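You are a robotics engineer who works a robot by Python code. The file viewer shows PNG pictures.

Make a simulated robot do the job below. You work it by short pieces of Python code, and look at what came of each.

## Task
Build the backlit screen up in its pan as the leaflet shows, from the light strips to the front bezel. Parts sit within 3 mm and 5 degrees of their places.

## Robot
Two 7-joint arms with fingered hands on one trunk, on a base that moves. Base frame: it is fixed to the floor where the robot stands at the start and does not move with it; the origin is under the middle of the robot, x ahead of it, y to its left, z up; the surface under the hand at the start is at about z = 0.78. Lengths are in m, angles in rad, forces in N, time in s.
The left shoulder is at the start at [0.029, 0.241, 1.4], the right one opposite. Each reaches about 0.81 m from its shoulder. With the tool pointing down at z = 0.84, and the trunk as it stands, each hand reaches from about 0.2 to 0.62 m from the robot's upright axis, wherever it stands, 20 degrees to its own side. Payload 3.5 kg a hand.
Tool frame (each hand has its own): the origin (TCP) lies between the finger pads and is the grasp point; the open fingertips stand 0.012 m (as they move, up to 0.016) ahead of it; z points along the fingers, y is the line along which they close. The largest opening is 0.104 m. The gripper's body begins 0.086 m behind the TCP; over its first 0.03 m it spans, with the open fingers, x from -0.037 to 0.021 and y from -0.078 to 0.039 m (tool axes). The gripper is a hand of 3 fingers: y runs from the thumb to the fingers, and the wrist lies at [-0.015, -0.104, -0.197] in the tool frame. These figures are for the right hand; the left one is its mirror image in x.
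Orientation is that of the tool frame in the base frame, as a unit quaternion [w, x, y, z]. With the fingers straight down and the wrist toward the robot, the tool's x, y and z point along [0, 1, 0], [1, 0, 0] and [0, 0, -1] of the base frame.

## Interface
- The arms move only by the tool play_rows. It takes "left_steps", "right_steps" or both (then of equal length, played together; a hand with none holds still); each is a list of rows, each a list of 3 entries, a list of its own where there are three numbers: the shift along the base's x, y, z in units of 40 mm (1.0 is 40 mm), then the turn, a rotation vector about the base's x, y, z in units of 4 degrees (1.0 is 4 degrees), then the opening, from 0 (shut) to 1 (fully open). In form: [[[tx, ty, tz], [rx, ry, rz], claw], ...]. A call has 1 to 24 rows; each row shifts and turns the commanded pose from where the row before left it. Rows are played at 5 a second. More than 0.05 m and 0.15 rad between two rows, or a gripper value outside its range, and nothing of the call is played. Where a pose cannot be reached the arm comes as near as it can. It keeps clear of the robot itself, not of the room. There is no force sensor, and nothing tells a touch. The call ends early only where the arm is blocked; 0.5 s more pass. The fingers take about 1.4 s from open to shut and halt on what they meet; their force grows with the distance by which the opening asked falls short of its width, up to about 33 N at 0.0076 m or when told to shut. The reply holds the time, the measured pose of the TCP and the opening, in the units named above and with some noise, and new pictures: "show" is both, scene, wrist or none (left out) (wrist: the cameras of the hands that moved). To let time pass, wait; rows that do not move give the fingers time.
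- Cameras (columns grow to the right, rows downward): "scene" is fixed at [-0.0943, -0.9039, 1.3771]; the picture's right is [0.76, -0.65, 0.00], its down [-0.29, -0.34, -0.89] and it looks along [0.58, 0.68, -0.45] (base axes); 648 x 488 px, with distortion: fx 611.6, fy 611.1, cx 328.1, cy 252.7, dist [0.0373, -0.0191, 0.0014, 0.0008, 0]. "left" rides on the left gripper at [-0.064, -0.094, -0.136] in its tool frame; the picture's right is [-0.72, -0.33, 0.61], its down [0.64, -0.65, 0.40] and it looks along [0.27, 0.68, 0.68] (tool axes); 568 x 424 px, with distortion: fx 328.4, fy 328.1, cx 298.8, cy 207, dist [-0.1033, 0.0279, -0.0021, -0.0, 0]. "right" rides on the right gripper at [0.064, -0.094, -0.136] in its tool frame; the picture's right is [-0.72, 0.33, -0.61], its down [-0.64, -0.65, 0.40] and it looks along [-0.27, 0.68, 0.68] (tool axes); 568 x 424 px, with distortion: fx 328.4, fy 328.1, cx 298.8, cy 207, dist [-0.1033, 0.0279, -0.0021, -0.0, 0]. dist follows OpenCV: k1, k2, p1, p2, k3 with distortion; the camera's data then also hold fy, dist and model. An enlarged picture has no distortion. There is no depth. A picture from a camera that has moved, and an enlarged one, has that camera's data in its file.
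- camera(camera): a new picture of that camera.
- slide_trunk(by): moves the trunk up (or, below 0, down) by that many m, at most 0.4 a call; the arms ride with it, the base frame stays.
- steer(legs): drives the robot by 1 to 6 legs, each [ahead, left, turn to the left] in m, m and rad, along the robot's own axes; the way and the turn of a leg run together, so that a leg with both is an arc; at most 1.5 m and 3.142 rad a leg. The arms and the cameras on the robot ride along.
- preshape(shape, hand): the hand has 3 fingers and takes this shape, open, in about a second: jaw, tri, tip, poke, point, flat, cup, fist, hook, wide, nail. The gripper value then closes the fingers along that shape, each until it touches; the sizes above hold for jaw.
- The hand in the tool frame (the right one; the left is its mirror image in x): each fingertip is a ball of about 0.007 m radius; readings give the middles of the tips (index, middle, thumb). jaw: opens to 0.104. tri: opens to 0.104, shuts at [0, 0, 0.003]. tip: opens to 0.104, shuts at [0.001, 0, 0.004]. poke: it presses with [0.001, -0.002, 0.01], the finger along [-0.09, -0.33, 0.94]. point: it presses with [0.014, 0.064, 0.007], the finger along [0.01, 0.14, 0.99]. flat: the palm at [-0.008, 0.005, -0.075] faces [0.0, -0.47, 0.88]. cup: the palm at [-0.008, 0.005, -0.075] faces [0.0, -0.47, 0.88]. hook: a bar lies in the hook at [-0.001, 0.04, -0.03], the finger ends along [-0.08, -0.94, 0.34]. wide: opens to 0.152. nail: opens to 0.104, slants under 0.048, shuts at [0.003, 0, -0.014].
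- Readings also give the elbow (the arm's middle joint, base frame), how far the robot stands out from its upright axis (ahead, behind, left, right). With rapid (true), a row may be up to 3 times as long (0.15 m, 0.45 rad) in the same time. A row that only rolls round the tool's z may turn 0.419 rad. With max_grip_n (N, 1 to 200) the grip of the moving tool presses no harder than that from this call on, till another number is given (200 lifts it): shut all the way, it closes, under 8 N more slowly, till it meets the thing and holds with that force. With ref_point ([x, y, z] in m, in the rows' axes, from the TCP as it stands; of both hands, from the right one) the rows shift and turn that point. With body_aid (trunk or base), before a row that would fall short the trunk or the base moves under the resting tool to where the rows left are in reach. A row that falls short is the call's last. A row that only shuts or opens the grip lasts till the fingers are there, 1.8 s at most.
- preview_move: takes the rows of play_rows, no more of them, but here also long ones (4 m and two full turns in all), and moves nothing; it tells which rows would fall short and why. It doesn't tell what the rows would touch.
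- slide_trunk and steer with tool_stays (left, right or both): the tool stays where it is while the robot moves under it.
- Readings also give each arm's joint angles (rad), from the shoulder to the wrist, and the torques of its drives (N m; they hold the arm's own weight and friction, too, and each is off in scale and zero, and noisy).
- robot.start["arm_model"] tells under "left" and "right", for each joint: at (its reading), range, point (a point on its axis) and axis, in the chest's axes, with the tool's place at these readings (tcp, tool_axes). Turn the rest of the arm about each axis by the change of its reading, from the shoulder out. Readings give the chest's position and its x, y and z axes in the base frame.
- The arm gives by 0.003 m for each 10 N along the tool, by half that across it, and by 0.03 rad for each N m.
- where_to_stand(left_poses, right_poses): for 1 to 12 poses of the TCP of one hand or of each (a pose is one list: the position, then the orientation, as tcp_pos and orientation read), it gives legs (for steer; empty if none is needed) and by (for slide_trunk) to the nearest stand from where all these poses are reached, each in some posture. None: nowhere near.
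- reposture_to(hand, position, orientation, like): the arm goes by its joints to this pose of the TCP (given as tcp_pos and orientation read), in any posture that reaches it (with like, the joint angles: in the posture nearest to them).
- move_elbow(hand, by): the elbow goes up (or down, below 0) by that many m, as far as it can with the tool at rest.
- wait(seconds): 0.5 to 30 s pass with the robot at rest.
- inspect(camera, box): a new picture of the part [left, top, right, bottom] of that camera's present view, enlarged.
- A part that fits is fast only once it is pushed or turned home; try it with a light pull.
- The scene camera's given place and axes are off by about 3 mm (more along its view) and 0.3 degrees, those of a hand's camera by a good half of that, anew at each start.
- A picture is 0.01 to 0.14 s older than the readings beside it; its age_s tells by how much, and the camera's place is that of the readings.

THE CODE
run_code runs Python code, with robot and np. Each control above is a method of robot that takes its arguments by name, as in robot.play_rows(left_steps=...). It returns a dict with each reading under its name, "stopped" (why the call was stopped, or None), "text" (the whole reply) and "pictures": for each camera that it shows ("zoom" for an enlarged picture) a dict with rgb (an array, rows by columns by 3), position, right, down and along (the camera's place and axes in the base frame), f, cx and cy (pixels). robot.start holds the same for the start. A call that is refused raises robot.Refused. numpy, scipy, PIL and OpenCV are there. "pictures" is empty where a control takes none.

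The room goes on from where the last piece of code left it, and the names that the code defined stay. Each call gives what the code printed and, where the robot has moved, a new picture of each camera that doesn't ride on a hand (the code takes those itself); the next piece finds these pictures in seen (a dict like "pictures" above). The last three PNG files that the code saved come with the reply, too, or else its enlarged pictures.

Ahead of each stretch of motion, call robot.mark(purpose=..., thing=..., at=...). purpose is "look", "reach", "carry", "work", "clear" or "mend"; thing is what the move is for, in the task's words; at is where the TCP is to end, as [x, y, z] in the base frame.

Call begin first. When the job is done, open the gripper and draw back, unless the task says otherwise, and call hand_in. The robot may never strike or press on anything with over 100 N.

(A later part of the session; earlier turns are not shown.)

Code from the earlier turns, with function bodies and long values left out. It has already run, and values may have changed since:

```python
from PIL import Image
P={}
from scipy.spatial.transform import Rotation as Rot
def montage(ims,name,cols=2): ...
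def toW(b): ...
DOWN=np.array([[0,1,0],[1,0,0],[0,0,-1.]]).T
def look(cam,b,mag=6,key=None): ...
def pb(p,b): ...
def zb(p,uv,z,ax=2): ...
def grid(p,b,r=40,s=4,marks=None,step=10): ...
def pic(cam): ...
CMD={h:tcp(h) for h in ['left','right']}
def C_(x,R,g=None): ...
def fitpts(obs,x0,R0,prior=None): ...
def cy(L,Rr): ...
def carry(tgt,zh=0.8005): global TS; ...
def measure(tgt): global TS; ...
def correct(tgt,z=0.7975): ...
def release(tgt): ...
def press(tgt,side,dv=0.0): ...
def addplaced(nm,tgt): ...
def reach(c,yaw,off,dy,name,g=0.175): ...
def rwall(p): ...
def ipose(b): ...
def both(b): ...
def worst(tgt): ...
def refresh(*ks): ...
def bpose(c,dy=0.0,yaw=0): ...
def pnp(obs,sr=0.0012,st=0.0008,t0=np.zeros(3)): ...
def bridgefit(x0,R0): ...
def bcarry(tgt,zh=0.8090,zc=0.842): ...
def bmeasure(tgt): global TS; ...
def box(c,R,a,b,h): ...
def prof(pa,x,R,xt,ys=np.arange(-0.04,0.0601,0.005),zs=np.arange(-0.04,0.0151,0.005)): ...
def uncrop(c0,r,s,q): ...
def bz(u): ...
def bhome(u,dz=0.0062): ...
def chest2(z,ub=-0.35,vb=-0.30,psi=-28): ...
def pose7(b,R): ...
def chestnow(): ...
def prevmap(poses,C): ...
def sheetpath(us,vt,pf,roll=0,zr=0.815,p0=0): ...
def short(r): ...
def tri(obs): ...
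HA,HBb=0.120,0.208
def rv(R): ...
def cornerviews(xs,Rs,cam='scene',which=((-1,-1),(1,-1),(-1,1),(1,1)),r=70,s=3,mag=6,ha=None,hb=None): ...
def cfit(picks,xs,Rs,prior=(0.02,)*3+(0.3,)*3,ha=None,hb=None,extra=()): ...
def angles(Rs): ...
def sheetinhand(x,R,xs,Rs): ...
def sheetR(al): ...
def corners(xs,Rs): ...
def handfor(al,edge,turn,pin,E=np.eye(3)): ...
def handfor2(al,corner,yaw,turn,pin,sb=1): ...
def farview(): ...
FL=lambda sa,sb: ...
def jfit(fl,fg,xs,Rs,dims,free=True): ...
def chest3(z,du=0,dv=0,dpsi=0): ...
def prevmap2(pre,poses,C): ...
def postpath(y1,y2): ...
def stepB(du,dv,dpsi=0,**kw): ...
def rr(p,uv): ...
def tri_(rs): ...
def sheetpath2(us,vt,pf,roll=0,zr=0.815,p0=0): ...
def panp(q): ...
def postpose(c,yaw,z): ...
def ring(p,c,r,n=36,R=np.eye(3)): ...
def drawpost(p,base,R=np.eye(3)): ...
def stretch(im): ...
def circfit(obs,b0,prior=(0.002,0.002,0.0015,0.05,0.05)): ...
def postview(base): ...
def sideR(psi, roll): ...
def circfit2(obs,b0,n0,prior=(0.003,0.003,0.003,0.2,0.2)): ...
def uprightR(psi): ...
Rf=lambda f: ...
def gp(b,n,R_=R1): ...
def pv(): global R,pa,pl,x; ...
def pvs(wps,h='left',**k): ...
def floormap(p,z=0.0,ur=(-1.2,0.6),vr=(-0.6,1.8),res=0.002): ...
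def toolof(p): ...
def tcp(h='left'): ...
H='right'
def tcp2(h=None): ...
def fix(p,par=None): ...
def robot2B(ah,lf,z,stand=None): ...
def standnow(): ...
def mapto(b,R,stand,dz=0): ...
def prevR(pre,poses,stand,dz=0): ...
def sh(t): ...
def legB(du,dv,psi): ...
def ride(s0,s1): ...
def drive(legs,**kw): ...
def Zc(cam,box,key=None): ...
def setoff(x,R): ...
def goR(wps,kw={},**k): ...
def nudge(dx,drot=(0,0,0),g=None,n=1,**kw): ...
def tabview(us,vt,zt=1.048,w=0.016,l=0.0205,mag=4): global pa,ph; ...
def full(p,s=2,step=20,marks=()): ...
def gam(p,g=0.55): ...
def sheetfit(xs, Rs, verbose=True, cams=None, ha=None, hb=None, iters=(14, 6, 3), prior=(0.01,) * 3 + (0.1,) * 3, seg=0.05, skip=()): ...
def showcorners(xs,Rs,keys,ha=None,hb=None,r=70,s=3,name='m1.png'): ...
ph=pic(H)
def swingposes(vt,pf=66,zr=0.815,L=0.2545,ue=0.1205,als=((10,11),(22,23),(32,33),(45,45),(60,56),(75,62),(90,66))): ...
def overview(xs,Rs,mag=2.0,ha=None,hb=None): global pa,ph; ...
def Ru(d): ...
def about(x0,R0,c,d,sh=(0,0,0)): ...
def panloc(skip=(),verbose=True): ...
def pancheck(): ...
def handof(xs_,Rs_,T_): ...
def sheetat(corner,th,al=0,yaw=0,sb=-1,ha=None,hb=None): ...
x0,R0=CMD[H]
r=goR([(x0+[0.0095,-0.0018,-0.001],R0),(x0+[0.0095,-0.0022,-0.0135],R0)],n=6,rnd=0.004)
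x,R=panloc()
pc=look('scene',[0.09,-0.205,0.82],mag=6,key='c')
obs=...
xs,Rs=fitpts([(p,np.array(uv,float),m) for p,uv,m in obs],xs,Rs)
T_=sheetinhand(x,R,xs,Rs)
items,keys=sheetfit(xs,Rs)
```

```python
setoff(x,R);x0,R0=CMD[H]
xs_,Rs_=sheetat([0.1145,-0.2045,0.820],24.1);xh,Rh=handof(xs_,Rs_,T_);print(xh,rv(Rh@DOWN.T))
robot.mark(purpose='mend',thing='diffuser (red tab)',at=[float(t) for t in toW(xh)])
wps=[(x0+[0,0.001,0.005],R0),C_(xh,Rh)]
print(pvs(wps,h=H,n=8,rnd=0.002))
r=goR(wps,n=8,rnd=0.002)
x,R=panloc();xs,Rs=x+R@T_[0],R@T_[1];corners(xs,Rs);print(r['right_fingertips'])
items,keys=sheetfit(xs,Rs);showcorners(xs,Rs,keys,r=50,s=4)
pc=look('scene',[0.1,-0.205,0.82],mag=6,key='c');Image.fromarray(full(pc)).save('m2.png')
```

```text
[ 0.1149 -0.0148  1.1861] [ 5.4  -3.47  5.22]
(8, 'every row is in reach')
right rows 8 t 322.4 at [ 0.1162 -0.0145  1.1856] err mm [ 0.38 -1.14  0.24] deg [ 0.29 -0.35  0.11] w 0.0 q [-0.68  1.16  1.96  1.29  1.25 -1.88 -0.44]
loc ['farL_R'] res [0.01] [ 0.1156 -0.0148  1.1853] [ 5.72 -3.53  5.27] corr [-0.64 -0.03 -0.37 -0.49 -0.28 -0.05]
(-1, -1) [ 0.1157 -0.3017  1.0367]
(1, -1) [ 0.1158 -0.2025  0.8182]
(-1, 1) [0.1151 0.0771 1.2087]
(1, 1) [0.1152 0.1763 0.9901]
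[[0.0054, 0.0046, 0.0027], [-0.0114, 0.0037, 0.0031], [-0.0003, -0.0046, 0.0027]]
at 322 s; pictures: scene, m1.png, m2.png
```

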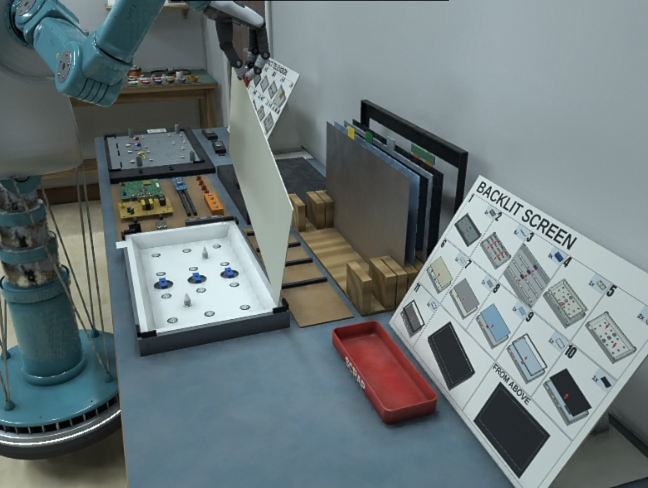

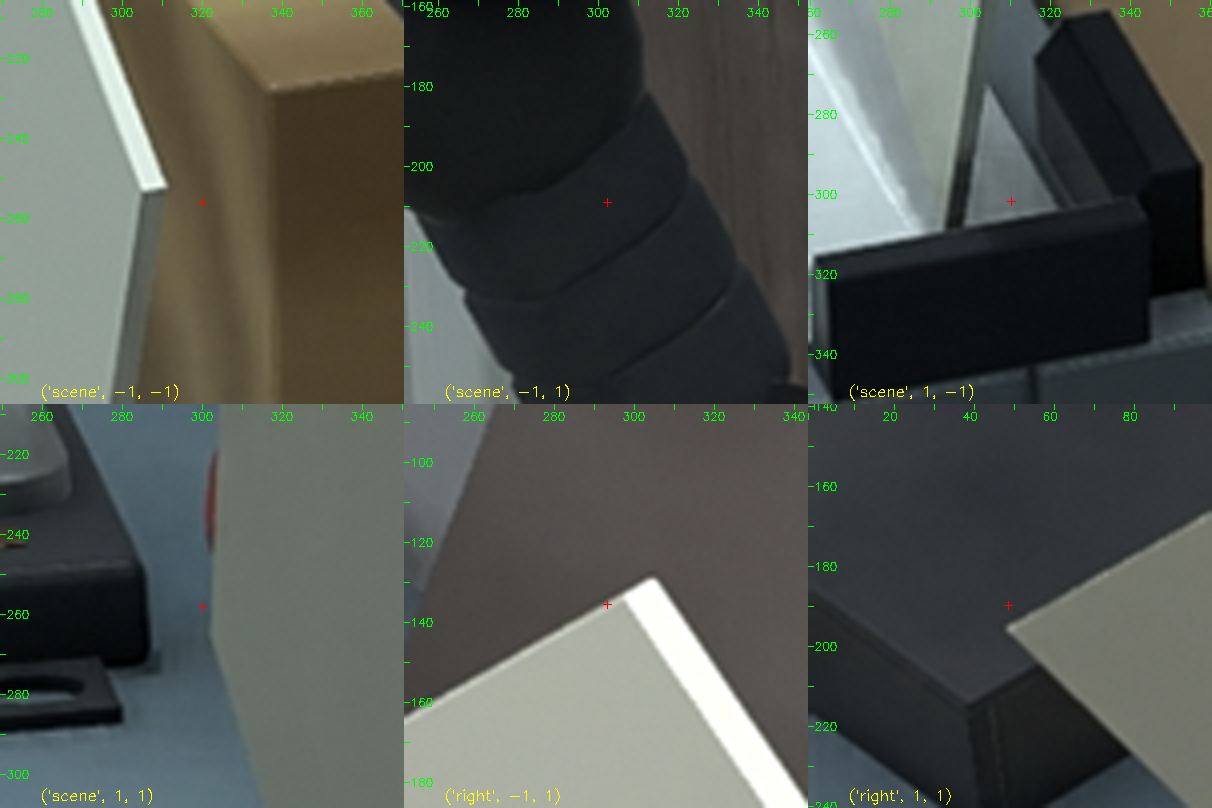

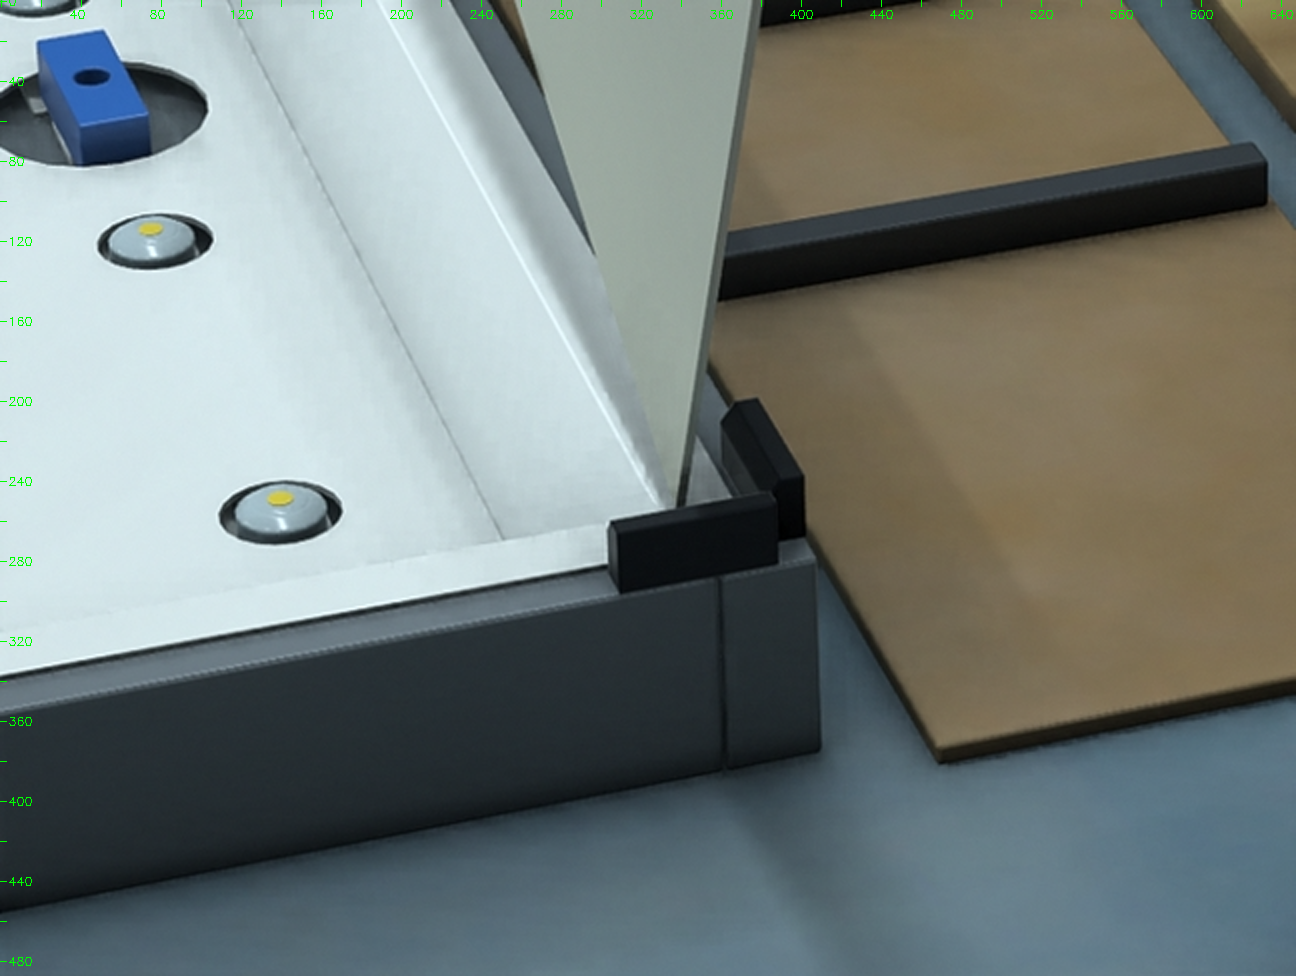

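```python
picks={('scene',-1,-1):(304.7,253),('scene',1,1):(302.3,266),('right',-1,1):(297,134),('right',1,1):(48.7,195.7)}
xs,Rs=cfit(picks,xs,Rs);T_=sheetinhand(x,R,xs,Rs);corners(xs,Rs)
items,keys=sheetfit(xs,Rs);showcorners(xs,Rs,keys,r=50,s=4)
ph=pic(H);Image.fromarray(full(ph)).save('m3.png')
```

```text
fit res mm [0.18 0.35 0.35 0.47]
sheet [ 0.1135 -0.0631  1.0128] (np.float64(-0.64), array([23.95,  0.12, -0.82])) pinch in sheet mm [-134.7  113.1   -0.6] turn in hand [18.23  3.09 -6.63]
(-1, -1) [ 0.1117 -0.3019  1.038 ]
(1, -1) [ 0.1092 -0.2044  0.8187]
(-1, 1) [0.1177 0.0782 1.2069]
(1, 1) [0.1152 0.1757 0.9876]
at 322 s; pictures: m1.png, m3.png
```

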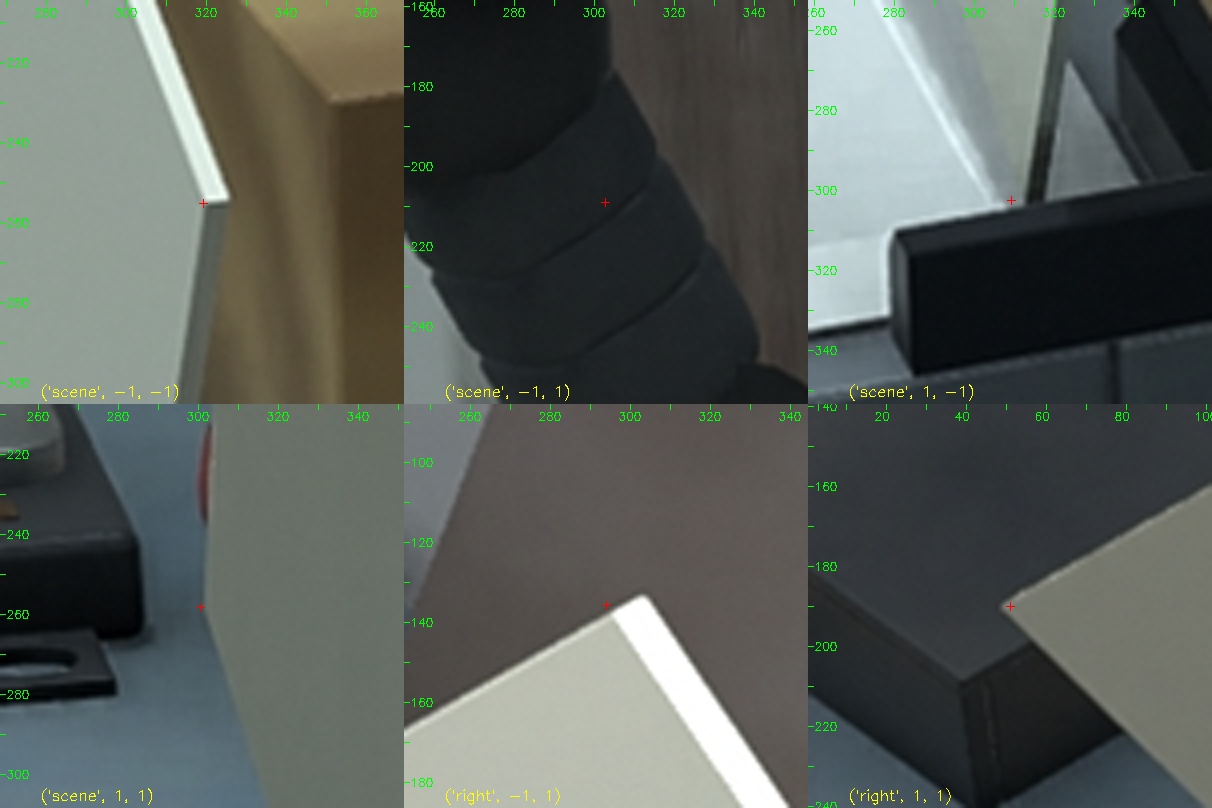

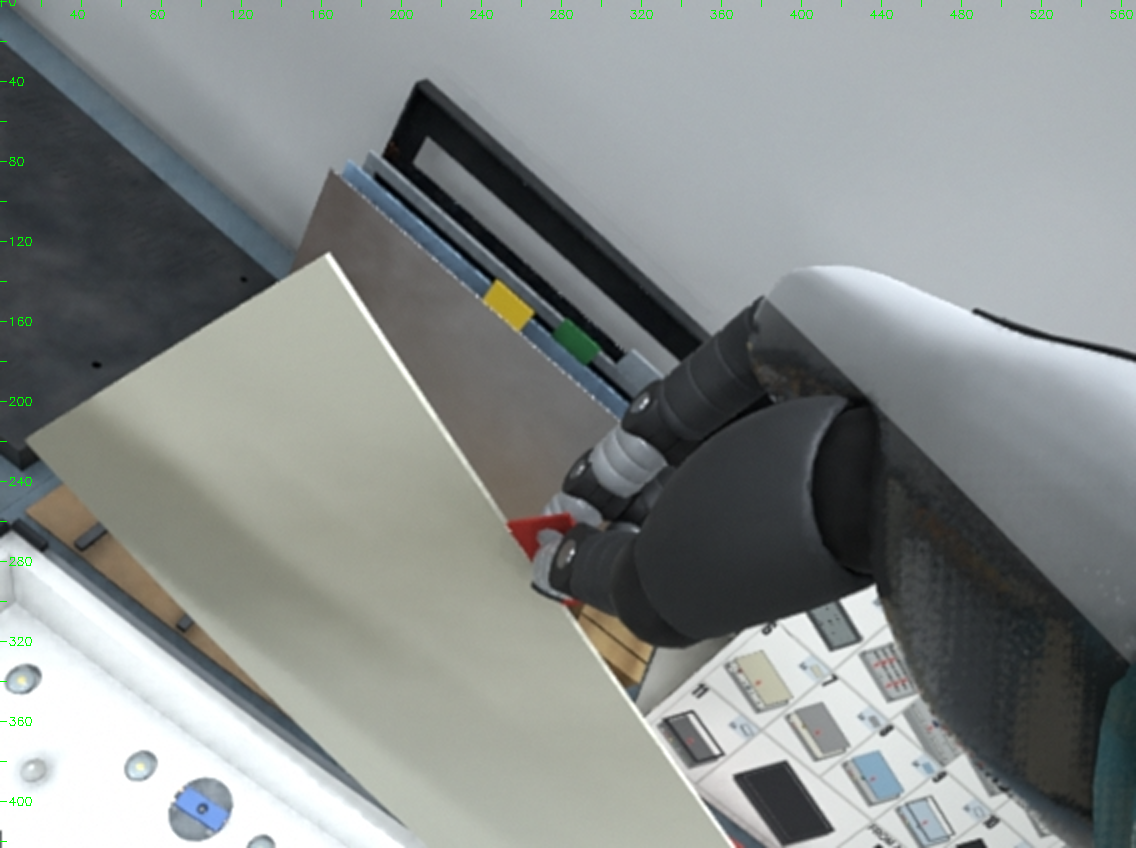

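```python
setoff(x,R);x0,R0=CMD[H]
def pinchat(corner,th,dv=0.321,dz=0.2545):return np.array(corner)+Ru(th)@[0,dv,dz]
p0=x+R@[0,0,0.0035];print(p0,pinchat([0.1092,-0.2044,0.8187],23.95))
Rn=Rot.from_euler('z',0.6,degrees=True).as_matrix()@R
wps=[]
for th,vc,ph_,uu in((23.9,-0.2062,0,0.1172),(21,-0.2065,-0.5,0.1165),(17,-0.2068,-1.5,0.1155),(13,-0.207,-2.6,0.1148),(9,-0.2072,-3.6,0.1142),(5,-0.2075,-4.6,0.114)):
    Rh=Ru(ph_)@Rn;pp=pinchat([uu,vc,0.8147],th);wps.append(C_(pp-Rh@[0,0,0.0035],Rh))
print(pvs(wps,h=H,v=0.014,rnd=0.004))
robot.mark(purpose='carry',thing='diffuser (red tab)',at=[float(t) for t in toW([-0.135,0.111,0.818])])
r=goR(wps,v=0.014,rnd=[0.002,0.01,0.01,0.01,0.01],ease=3)
x,R=panloc();print(r['right_fingertips'])
xs,Rs=sheetat([0.114,-0.2075,0.815],5)
items,keys=sheetfit(xs,Rs);showcorners(xs,Rs,keys,r=50,s=4);overview(xs,Rs,mag=1.8)
```

```text
[ 0.1158 -0.0145  1.1818] [ 0.1092 -0.0143  1.1816]
(12, 'every row is in reach')
right rows 13 t 325.5 at [0.1149 0.0922 1.0994] err mm [ 0.89  0.74 -0.41] deg [ 0.06 -0.14 -0.13] w 0.0 q [-0.67  0.83  1.62  1.93  1.32 -1.65 -0.11]
loc ['farL_L'] res [0.02] [0.1142 0.0902 1.1001] [ 0.89 -3.02  5.77] corr [-1.24 -1.6   0.68 -0.72  0.32 -0.1 ]
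[[0.0052, 0.0049, 0.0048], [-0.0113, 0.004, 0.002], [-0.0003, -0.0046, 0.0027]]
at 325 s; pictures: scene, m1.png, m2.png, m3.png
```

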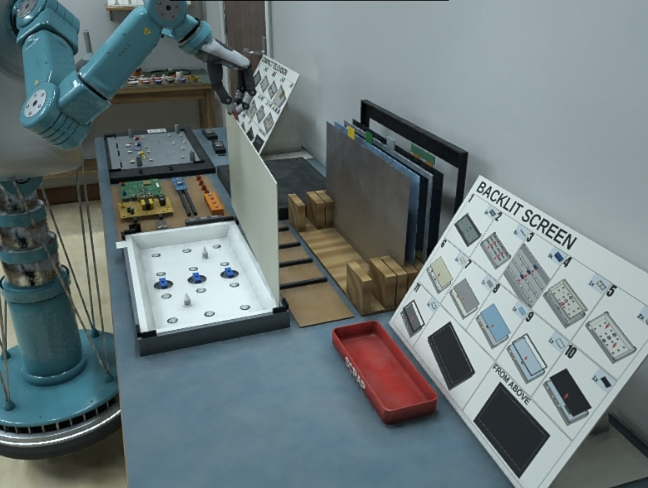

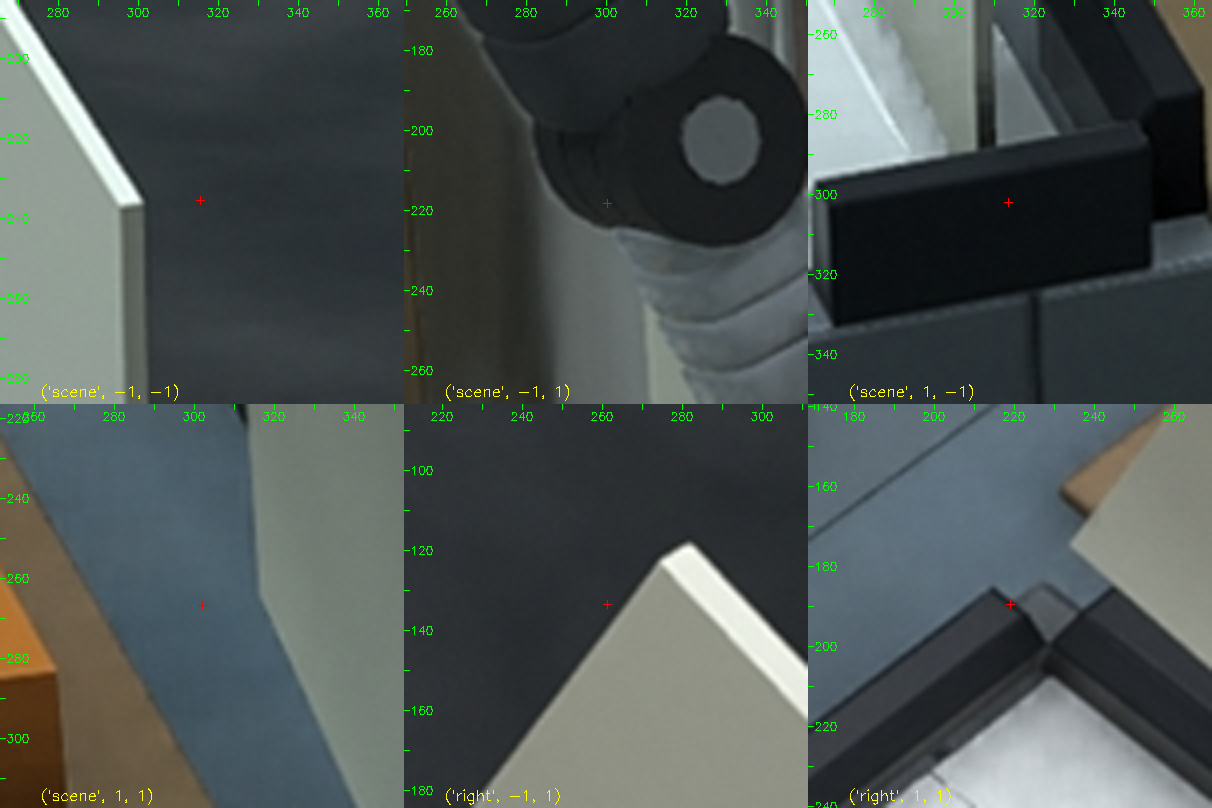

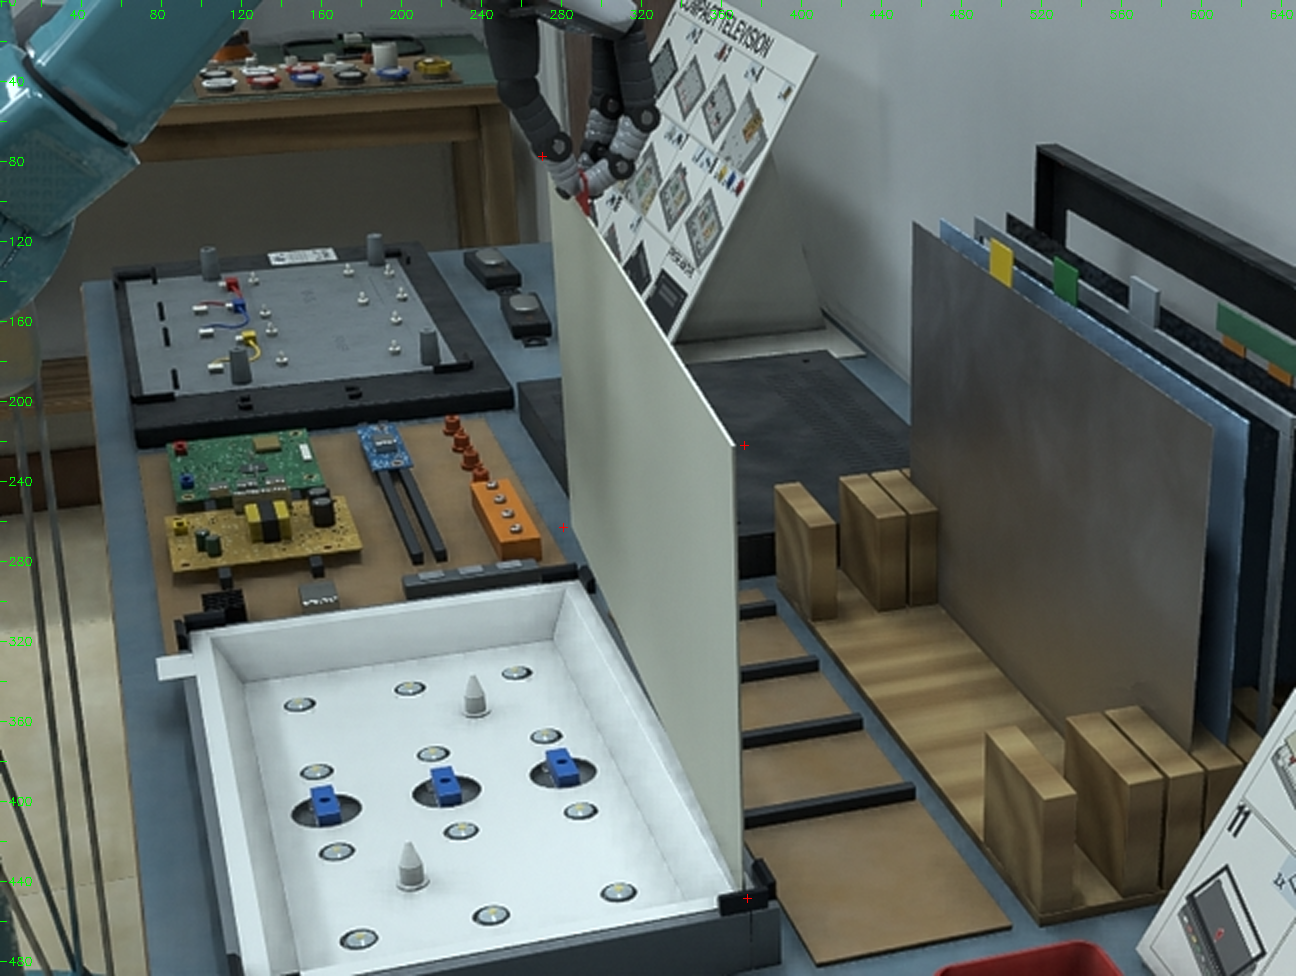

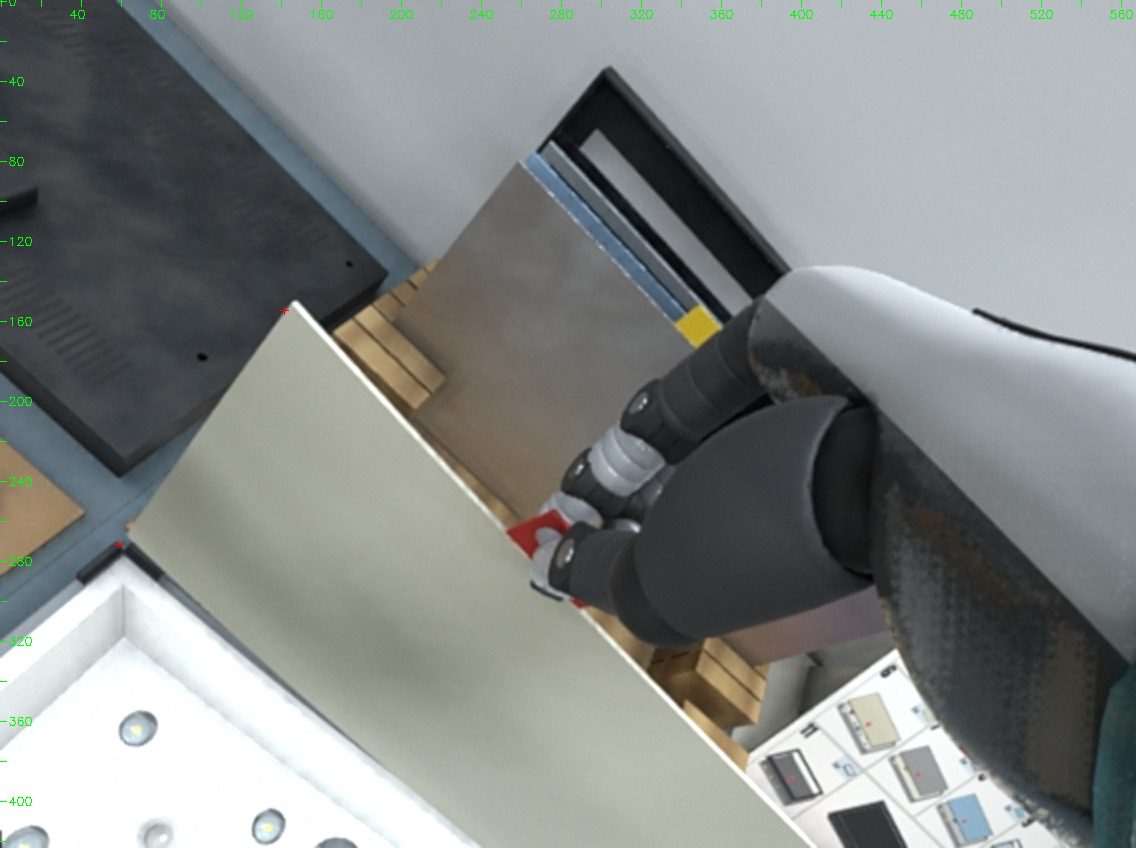

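```python
picks={('scene',-1,-1):(295.7,237),('scene',1,1):(316.3,264),('right',-1,1):(274.3,122.7),('right',1,1):(233.7,174.5)}
xs,Rs=cfit(picks,xs,Rs);T_=sheetinhand(x,R,xs,Rs);corners(xs,Rs)
g=P[('right',1,1)];print('reflector corner',zb(g,(229,206.5),0.815),'guide corner',zb(g,(228.5,200),0.8185),panp([0.1214,0.209,0]))
tabview(x[0],x[1],zt=x[2]+0.004,mag=5)
```

```text
fit res mm [0.11 0.12 0.23 0.23]
sheet [ 0.1142 -0.0101  0.9528] (np.float64(0.63), array([ 5.05,  0.05, -1.13])) pinch in sheet mm [-134.4  112.6   -0.5] turn in hand [ 4.08  2.17 -7.05]
(-1, -1) [ 0.1088 -0.2278  1.0541]
(1, -1) [ 0.1114 -0.2067  0.815 ]
(-1, 1) [0.1169 0.1865 1.0907]
(1, 1) [0.1196 0.2076 0.8516]
reflector corner [0.1219 0.2066 0.815 ] guide corner [0.1224 0.2078 0.8185] [0.1218 0.2082 0.    ]
at 325 s; pictures: m1.png
```

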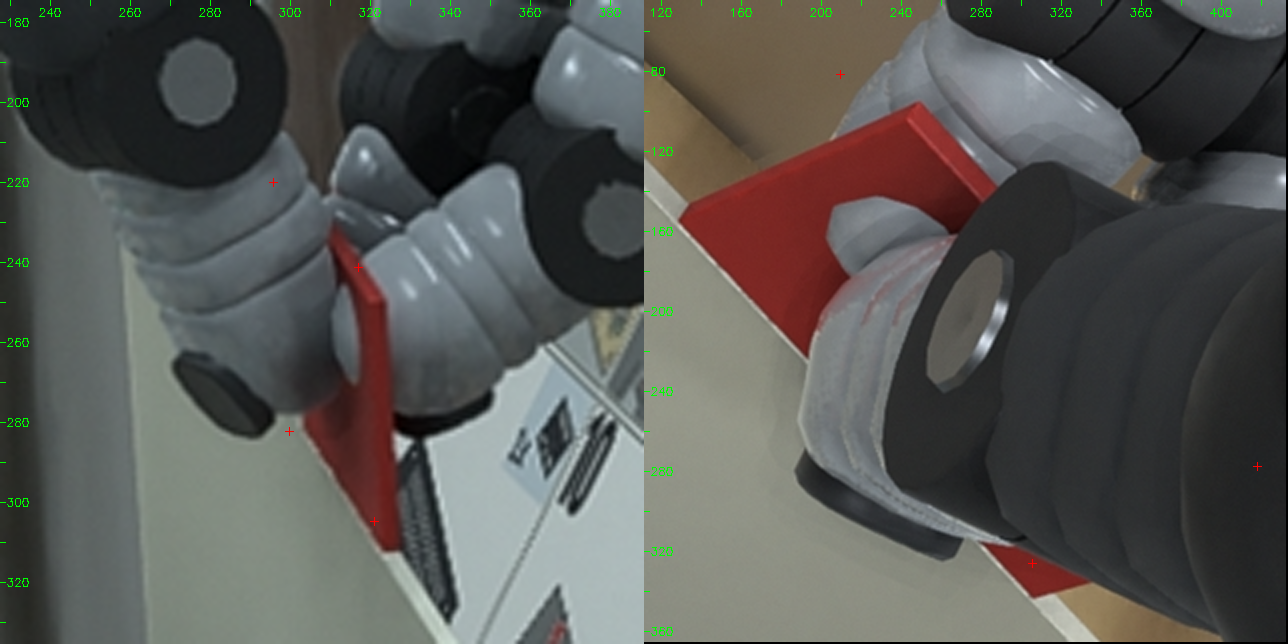

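```python
setoff(x,R);p0=x+R@[0,0,0.0035];print(p0,pinchat([0.1114,-0.2067,0.815],5.05,0.3206,0.2544))
wps=[]
for th,vc,ph_,uu,yw in((3.5,-0.2078,-0.3,0.1132,0.3),(2,-0.2088,-0.6,0.1122,0.6),(0.8,-0.2089,-0.8,0.112,0.6),(0,-0.2089,-0.9,0.112,0.6)):
    Rh=Rot.from_euler('z',yw,degrees=True).as_matrix()@Ru(ph_)@R;pp=pinchat([uu,vc,0.8147],th,0.3206,0.2544);wps.append(C_(pp-Rh@[0,0,0.0035],Rh))
r=goR(wps,n=7,rnd=0.003)
x,R=panloc();print(r['right_fingertips'])
xs,Rs=sheetat([0.113,-0.2088,0.815],0)
items,keys=sheetfit(xs,Rs);showcorners(xs,Rs,keys,r=50,s=4)
```

```text
[0.1144 0.0902 1.0966] [0.1114 0.0903 1.0966]
right rows 7 t 327.1 at [0.1117 0.1137 1.0727] err mm [0.12 0.71 0.45] deg [ 0.27 -0.27 -0.  ] w 0.0 q [-0.65  0.75  1.53  2.03  1.28 -1.59 -0.08]
loc ['farL_L'] res [0.02] [0.1115 0.1128 1.0728] [ 0.21 -3.14  6.51] corr [-0.47 -0.7  -0.07 -0.92  0.03 -0.1 ]
[[0.0052, 0.0049, 0.0048], [-0.0132, 0.0033, 0.0016], [-0.0003, -0.0046, 0.0027]]
at 327 s; pictures: scene, m1.png
```

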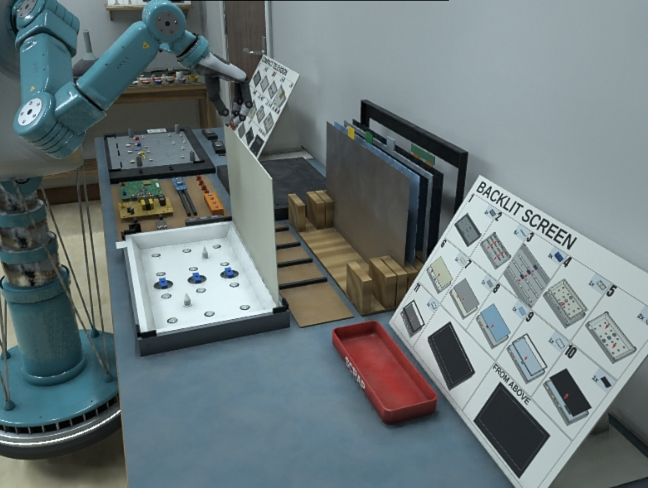

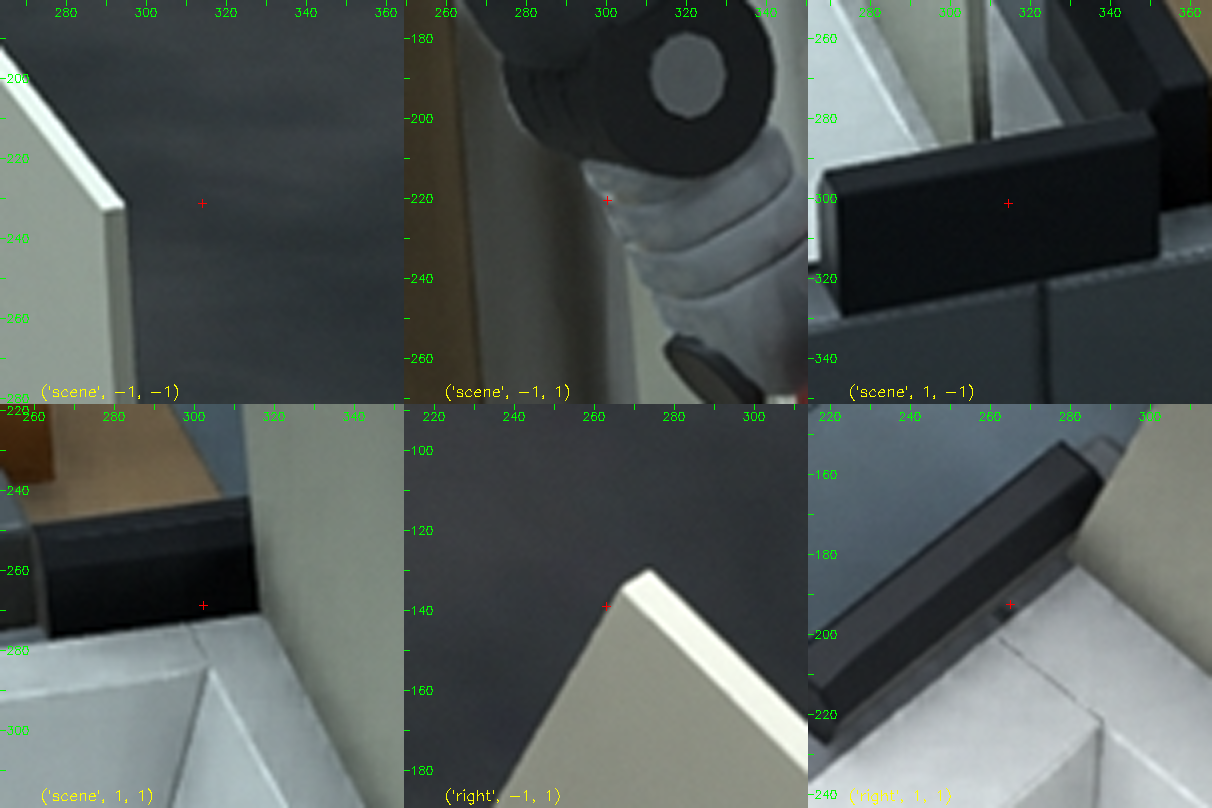

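```python
picks={('scene',-1,-1):(289.7,233),('scene',1,1):(316.5,270.5),('right',-1,1):(266.5,134.5),('right',1,1):(280,180)}
xs,Rs=cfit(picks,xs,Rs);T_=sheetinhand(x,R,xs,Rs);corners(xs,Rs)
print(tri([(P[('scene',1,1)],(316.5,270.5)),(P[('right',1,1)],(280,180))]))
c=xs+Rs@[HA,HBb,0];a=look('scene',c,key='c');b=look(H,c,mag=6,key='d')
montage([grid(gam(a,.7),c,50,6,marks=[]),grid(gam(b,.7),c,75,4,marks=[])],'m1.png')
```

```text
fit res mm [0.08 0.28 0.17 0.31]
sheet [ 0.1126 -0.0002  0.9343] (np.float64(0.84), array([-0.17, -0.  , -1.17])) pinch in sheet mm [-135.3  112.6   -1.2] turn in hand [-0.47  2.31 -7.68]
(-1, -1) [ 0.1066 -0.2078  1.0549]
(1, -1) [ 0.1101 -0.2086  0.8149]
(-1, 1) [0.1151 0.2081 1.0537]
(1, 1) [0.1186 0.2073 0.8137]
(array([0.1186, 0.2075, 0.8136]), np.float64(0.5387240273700576))
at 327 s; pictures: m1.png
```

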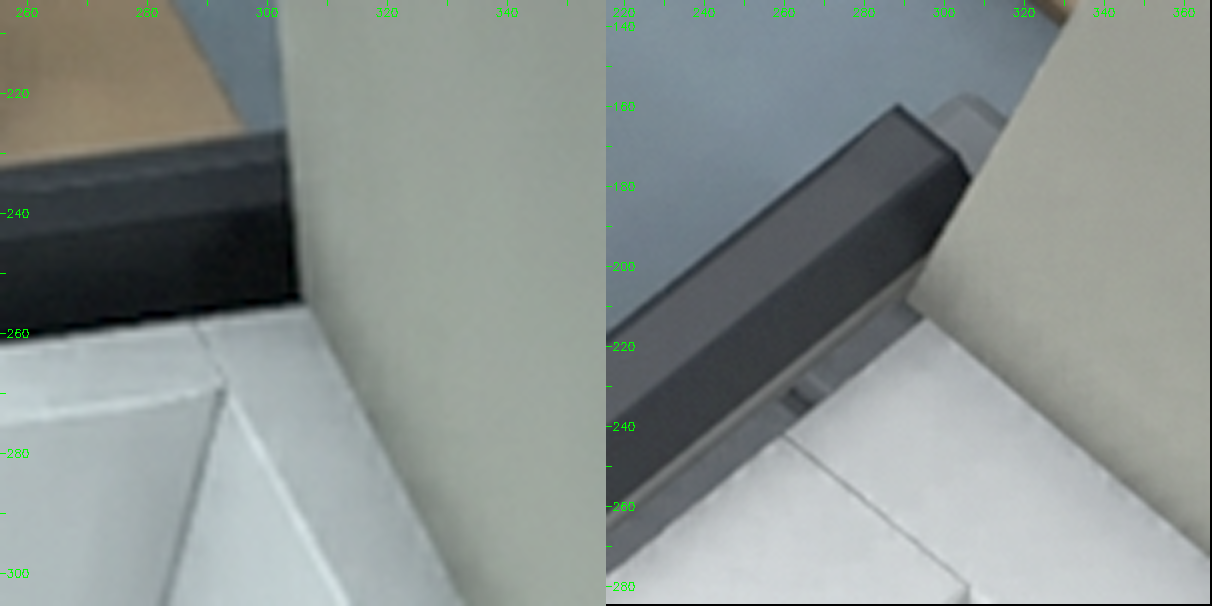

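```python
setoff(x,R)
def Rv(d):return Rot.from_euler('y',d,degrees=True).as_matrix()
def Rz(d):return Rot.from_euler('z',d,degrees=True).as_matrix()
def swing(al,ue,pit,pin,vc=-0.0009,zr=0.815,tw=0,roll=0,ha=None):
    Rs_=sheetR(al);xs_=np.array([ue,vc,zr])-Rs_@[ha or HA,0,0];Rh=Rv(-pit)@Ru(roll)@Rz(tw)@DOWN
    return xs_+Rs_@np.array(pin)-Rh@[0,0,0.0035],Rh
pin=np.array([-0.1348,0.1126,-0.0006])
print(swing(0.84,0.1166,3.1,pin,vc=0,tw=6.5,zr=0.8145)[0],x)
wps=[C_(*swing(al,ue,pit,pin,tw=tw,zr=zr,vc=vc)) for al,ue,pit,tw,zr,vc in((6,0.1170,8.5,6.5,0.8148,-0.0004),(14,0.1178,16.5,6.5,0.8149,-0.0009),(23,0.1186,25.5,6,0.815,-0.0012),(32,0.1192,34,6,0.815,-0.0012),(40,0.1194,41,5.5,0.815,-0.0012))]
print(pvs(wps,h=H,v=0.018,rnd=0.02))
r=goR(wps,v=0.018,rnd=0.02,ease=3)
x,R=panloc();print(r['right_fingertips'])
Rs=sheetR(40);xs=np.array([0.1194,-0.001,0.815])-Rs@[HA,0,0]
items,keys=sheetfit(xs,Rs);showcorners(xs,Rs,keys,r=50,s=4)
```

```text
[0.1121 0.1126 1.0728] [0.1115 0.1128 1.0728]
(12, 'every row is in reach')
right rows 13 t 330.1 at [-0.0482  0.1139  1.0137] err mm [-1.1   2.25  1.73] deg [ 0.13 -0.34 -0.04] w 0.0 q [-0.22 -0.09  2.04  2.16  1.7  -1.55 -1.  ]
loc ['farL_L'] res [0.02] [-0.0489  0.1126  1.0135] [ -2.09 -40.98   5.25] corr [-1.02 -0.95 -0.1   0.04  0.62 -0.25]
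[[0.0052, 0.0049, 0.0048], [-0.014, 0.0047, 0.0024], [-0.0003, -0.0046, 0.0027]]
at 330 s; pictures: scene, m1.png
```

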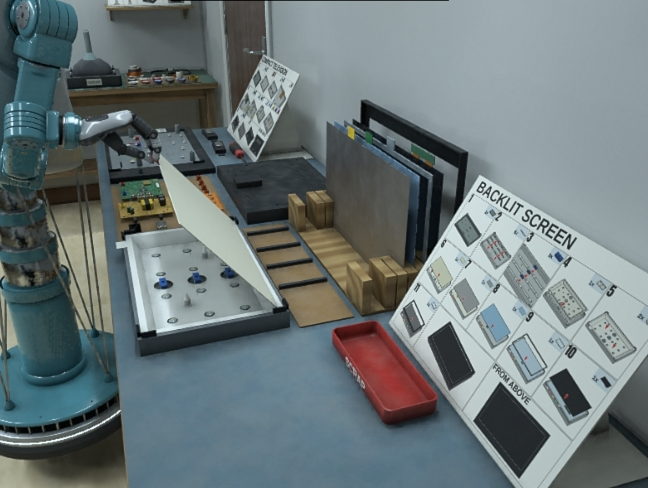

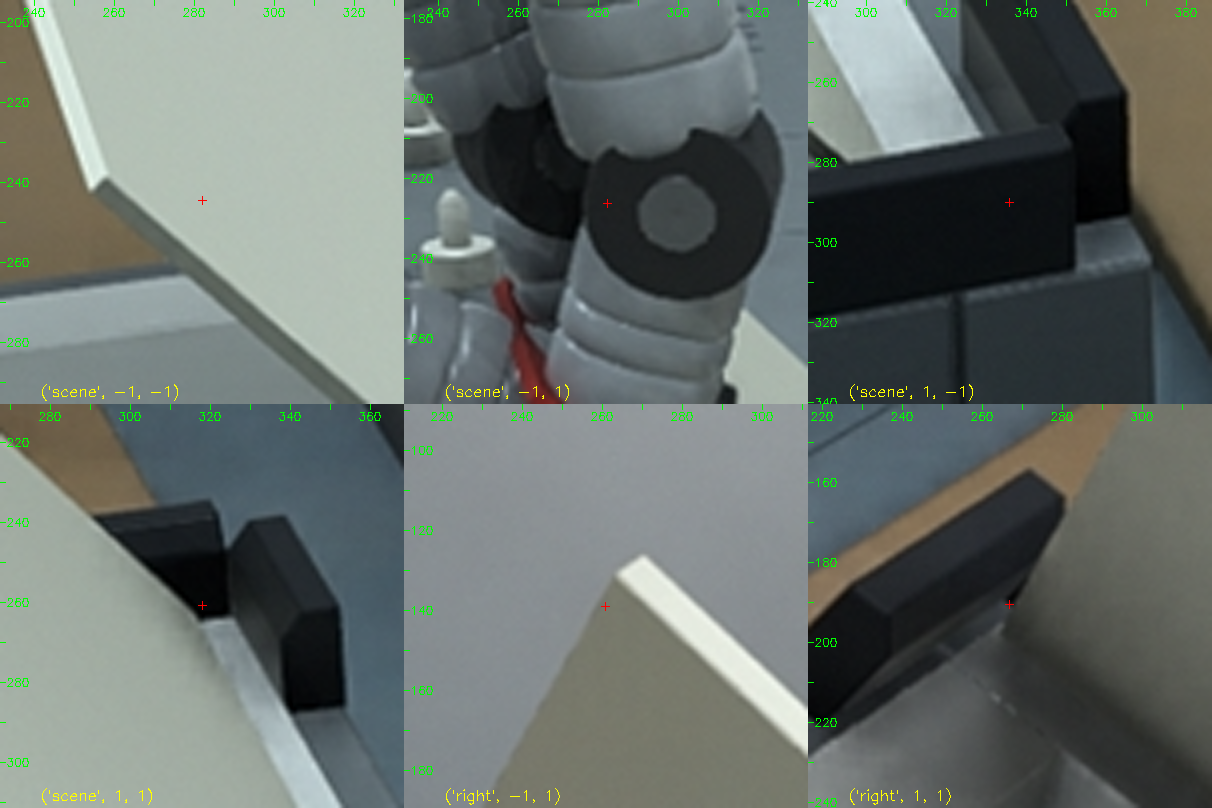

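```python
picks={('scene',-1,-1):(254,242.7),('right',-1,1):(263.3,131.3),('right',1,1):(265,197.5)}
xs,Rs=cfit(picks,xs,Rs,extra=[(P[('scene',1,1)],np.array((317.5,264.5)),[HA,HBb,0.0015])]);T_=sheetinhand(x,R,xs,Rs);corners(xs,Rs)
c=panp([0.11,-0.2,0.818]);a=look('scene',c,key='c');b=look('scene',x,key='d');d=look(H,x,mag=5,key='e')
montage([grid(gam(a,.8),c,100,3,marks=[pb(a,xs+Rs@[HA,v_,0.0015]) for v_ in(-0.208,-0.18,-0.15)]),grid(b,x,75,4,marks=[])],'m1.png')
```

```text
fit res mm [0.18 0.36 0.48 0.32]
sheet [ 0.0379 -0.0013  0.9068] (np.float64(39.16), array([-0.01, -0.  , -1.05])) pinch in sheet mm [-135.3  112.3   -1.3] turn in hand [-0.47  1.88 -6.33]
(-1, -1) [-0.0417 -0.2078  0.9999]
(1, -1) [ 0.1099 -0.2106  0.8138]
(-1, 1) [-0.0341  0.2081  0.9998]
(1, 1) [0.1175 0.2053 0.8137]
at 330 s; pictures: m1.png
```

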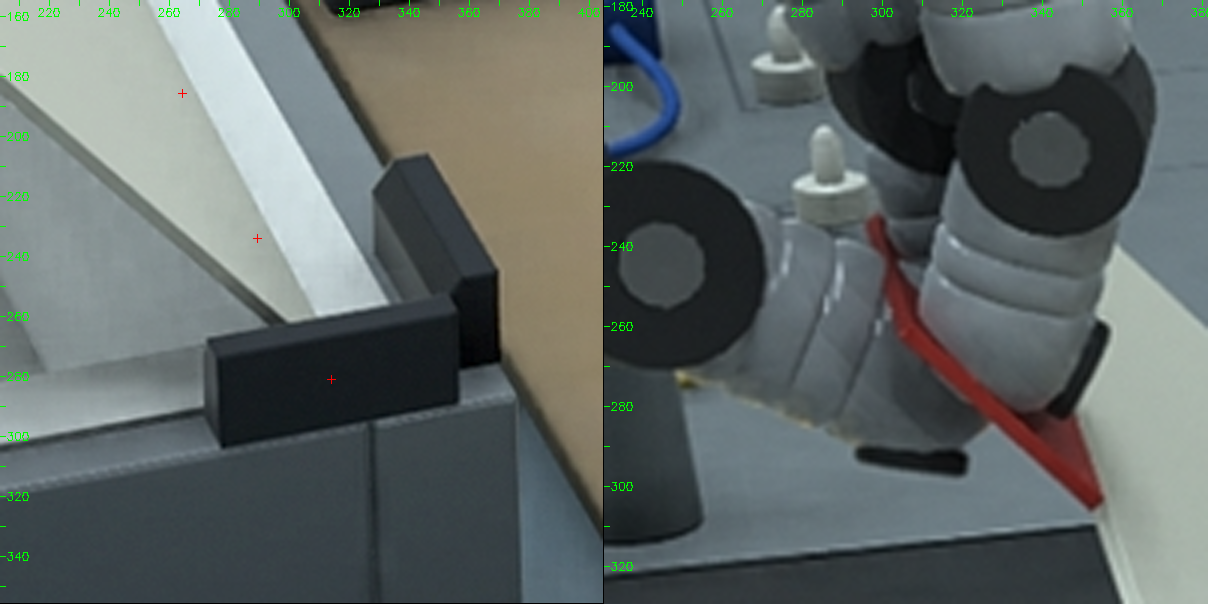

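```python
setoff(x,R)
def swing(al,ue,pit,pin,vc=-0.0009,zr=0.8142,tw=0,rc=0,ha=None):
    Rs_=sheetR(al);xs_=np.array([ue,vc,zr])-Rs_@[ha or HA,0,0];Rh=Rot.from_rotvec(Rs_[:,2]*np.radians(rc)).as_matrix()@Rv(-pit)@Rz(tw)@DOWN
    return xs_+Rs_@np.array(pin)-Rh@[0,0,0.0035],Rh
pin=np.array([-0.1353,0.1123,-0.001])
wps=[C_(*swing(al,ue,pit,pin,tw=tw,rc=rc,vc=vc)) for al,ue,pit,tw,rc,vc in((44,0.1178,44.5,5.5,2,0.0),(50,0.1196,49,5,4,-0.0009),(56,0.1203,53,4.5,4,-0.0012),(62,0.1205,56.5,4,4,-0.0012))]
print(pvs(wps,h=H,v=0.015,rnd=0.02))
r=goR(wps,v=0.015,rnd=0.02,ease=2)
x,R=panloc();print(r['right_fingertips'])
Rs=sheetR(62);xs=np.array([0.120,-0.001,0.8142])-Rs@[HA,0,0]
items,keys=sheetfit(xs,Rs);showcorners(xs,Rs,keys,r=50,s=4)
```

```text
(9, 'every row is in reach')
right rows 9 t 332.1 at [-0.1082  0.1117  0.9332] err mm [-1.65  1.84 -0.36] deg [ 0.15 -0.5  -0.41] w 0.0 q [-0.02 -0.04  2.34  1.68  1.82 -1.92 -1.41]
loc ['farL_L', 'farL_R', 'midL_L'] res [0.31 0.06 0.21] [-0.1084  0.1108  0.9332] [  1.26 -56.78   5.59] corr [-0.4  -0.53  0.02 -0.51  0.3  -1.59]
[[0.0052, 0.0049, 0.0048], [-0.014, 0.0047, 0.0024], [-0.0008, -0.006, 0.0018]]
at 332 s; pictures: scene, m1.png
```

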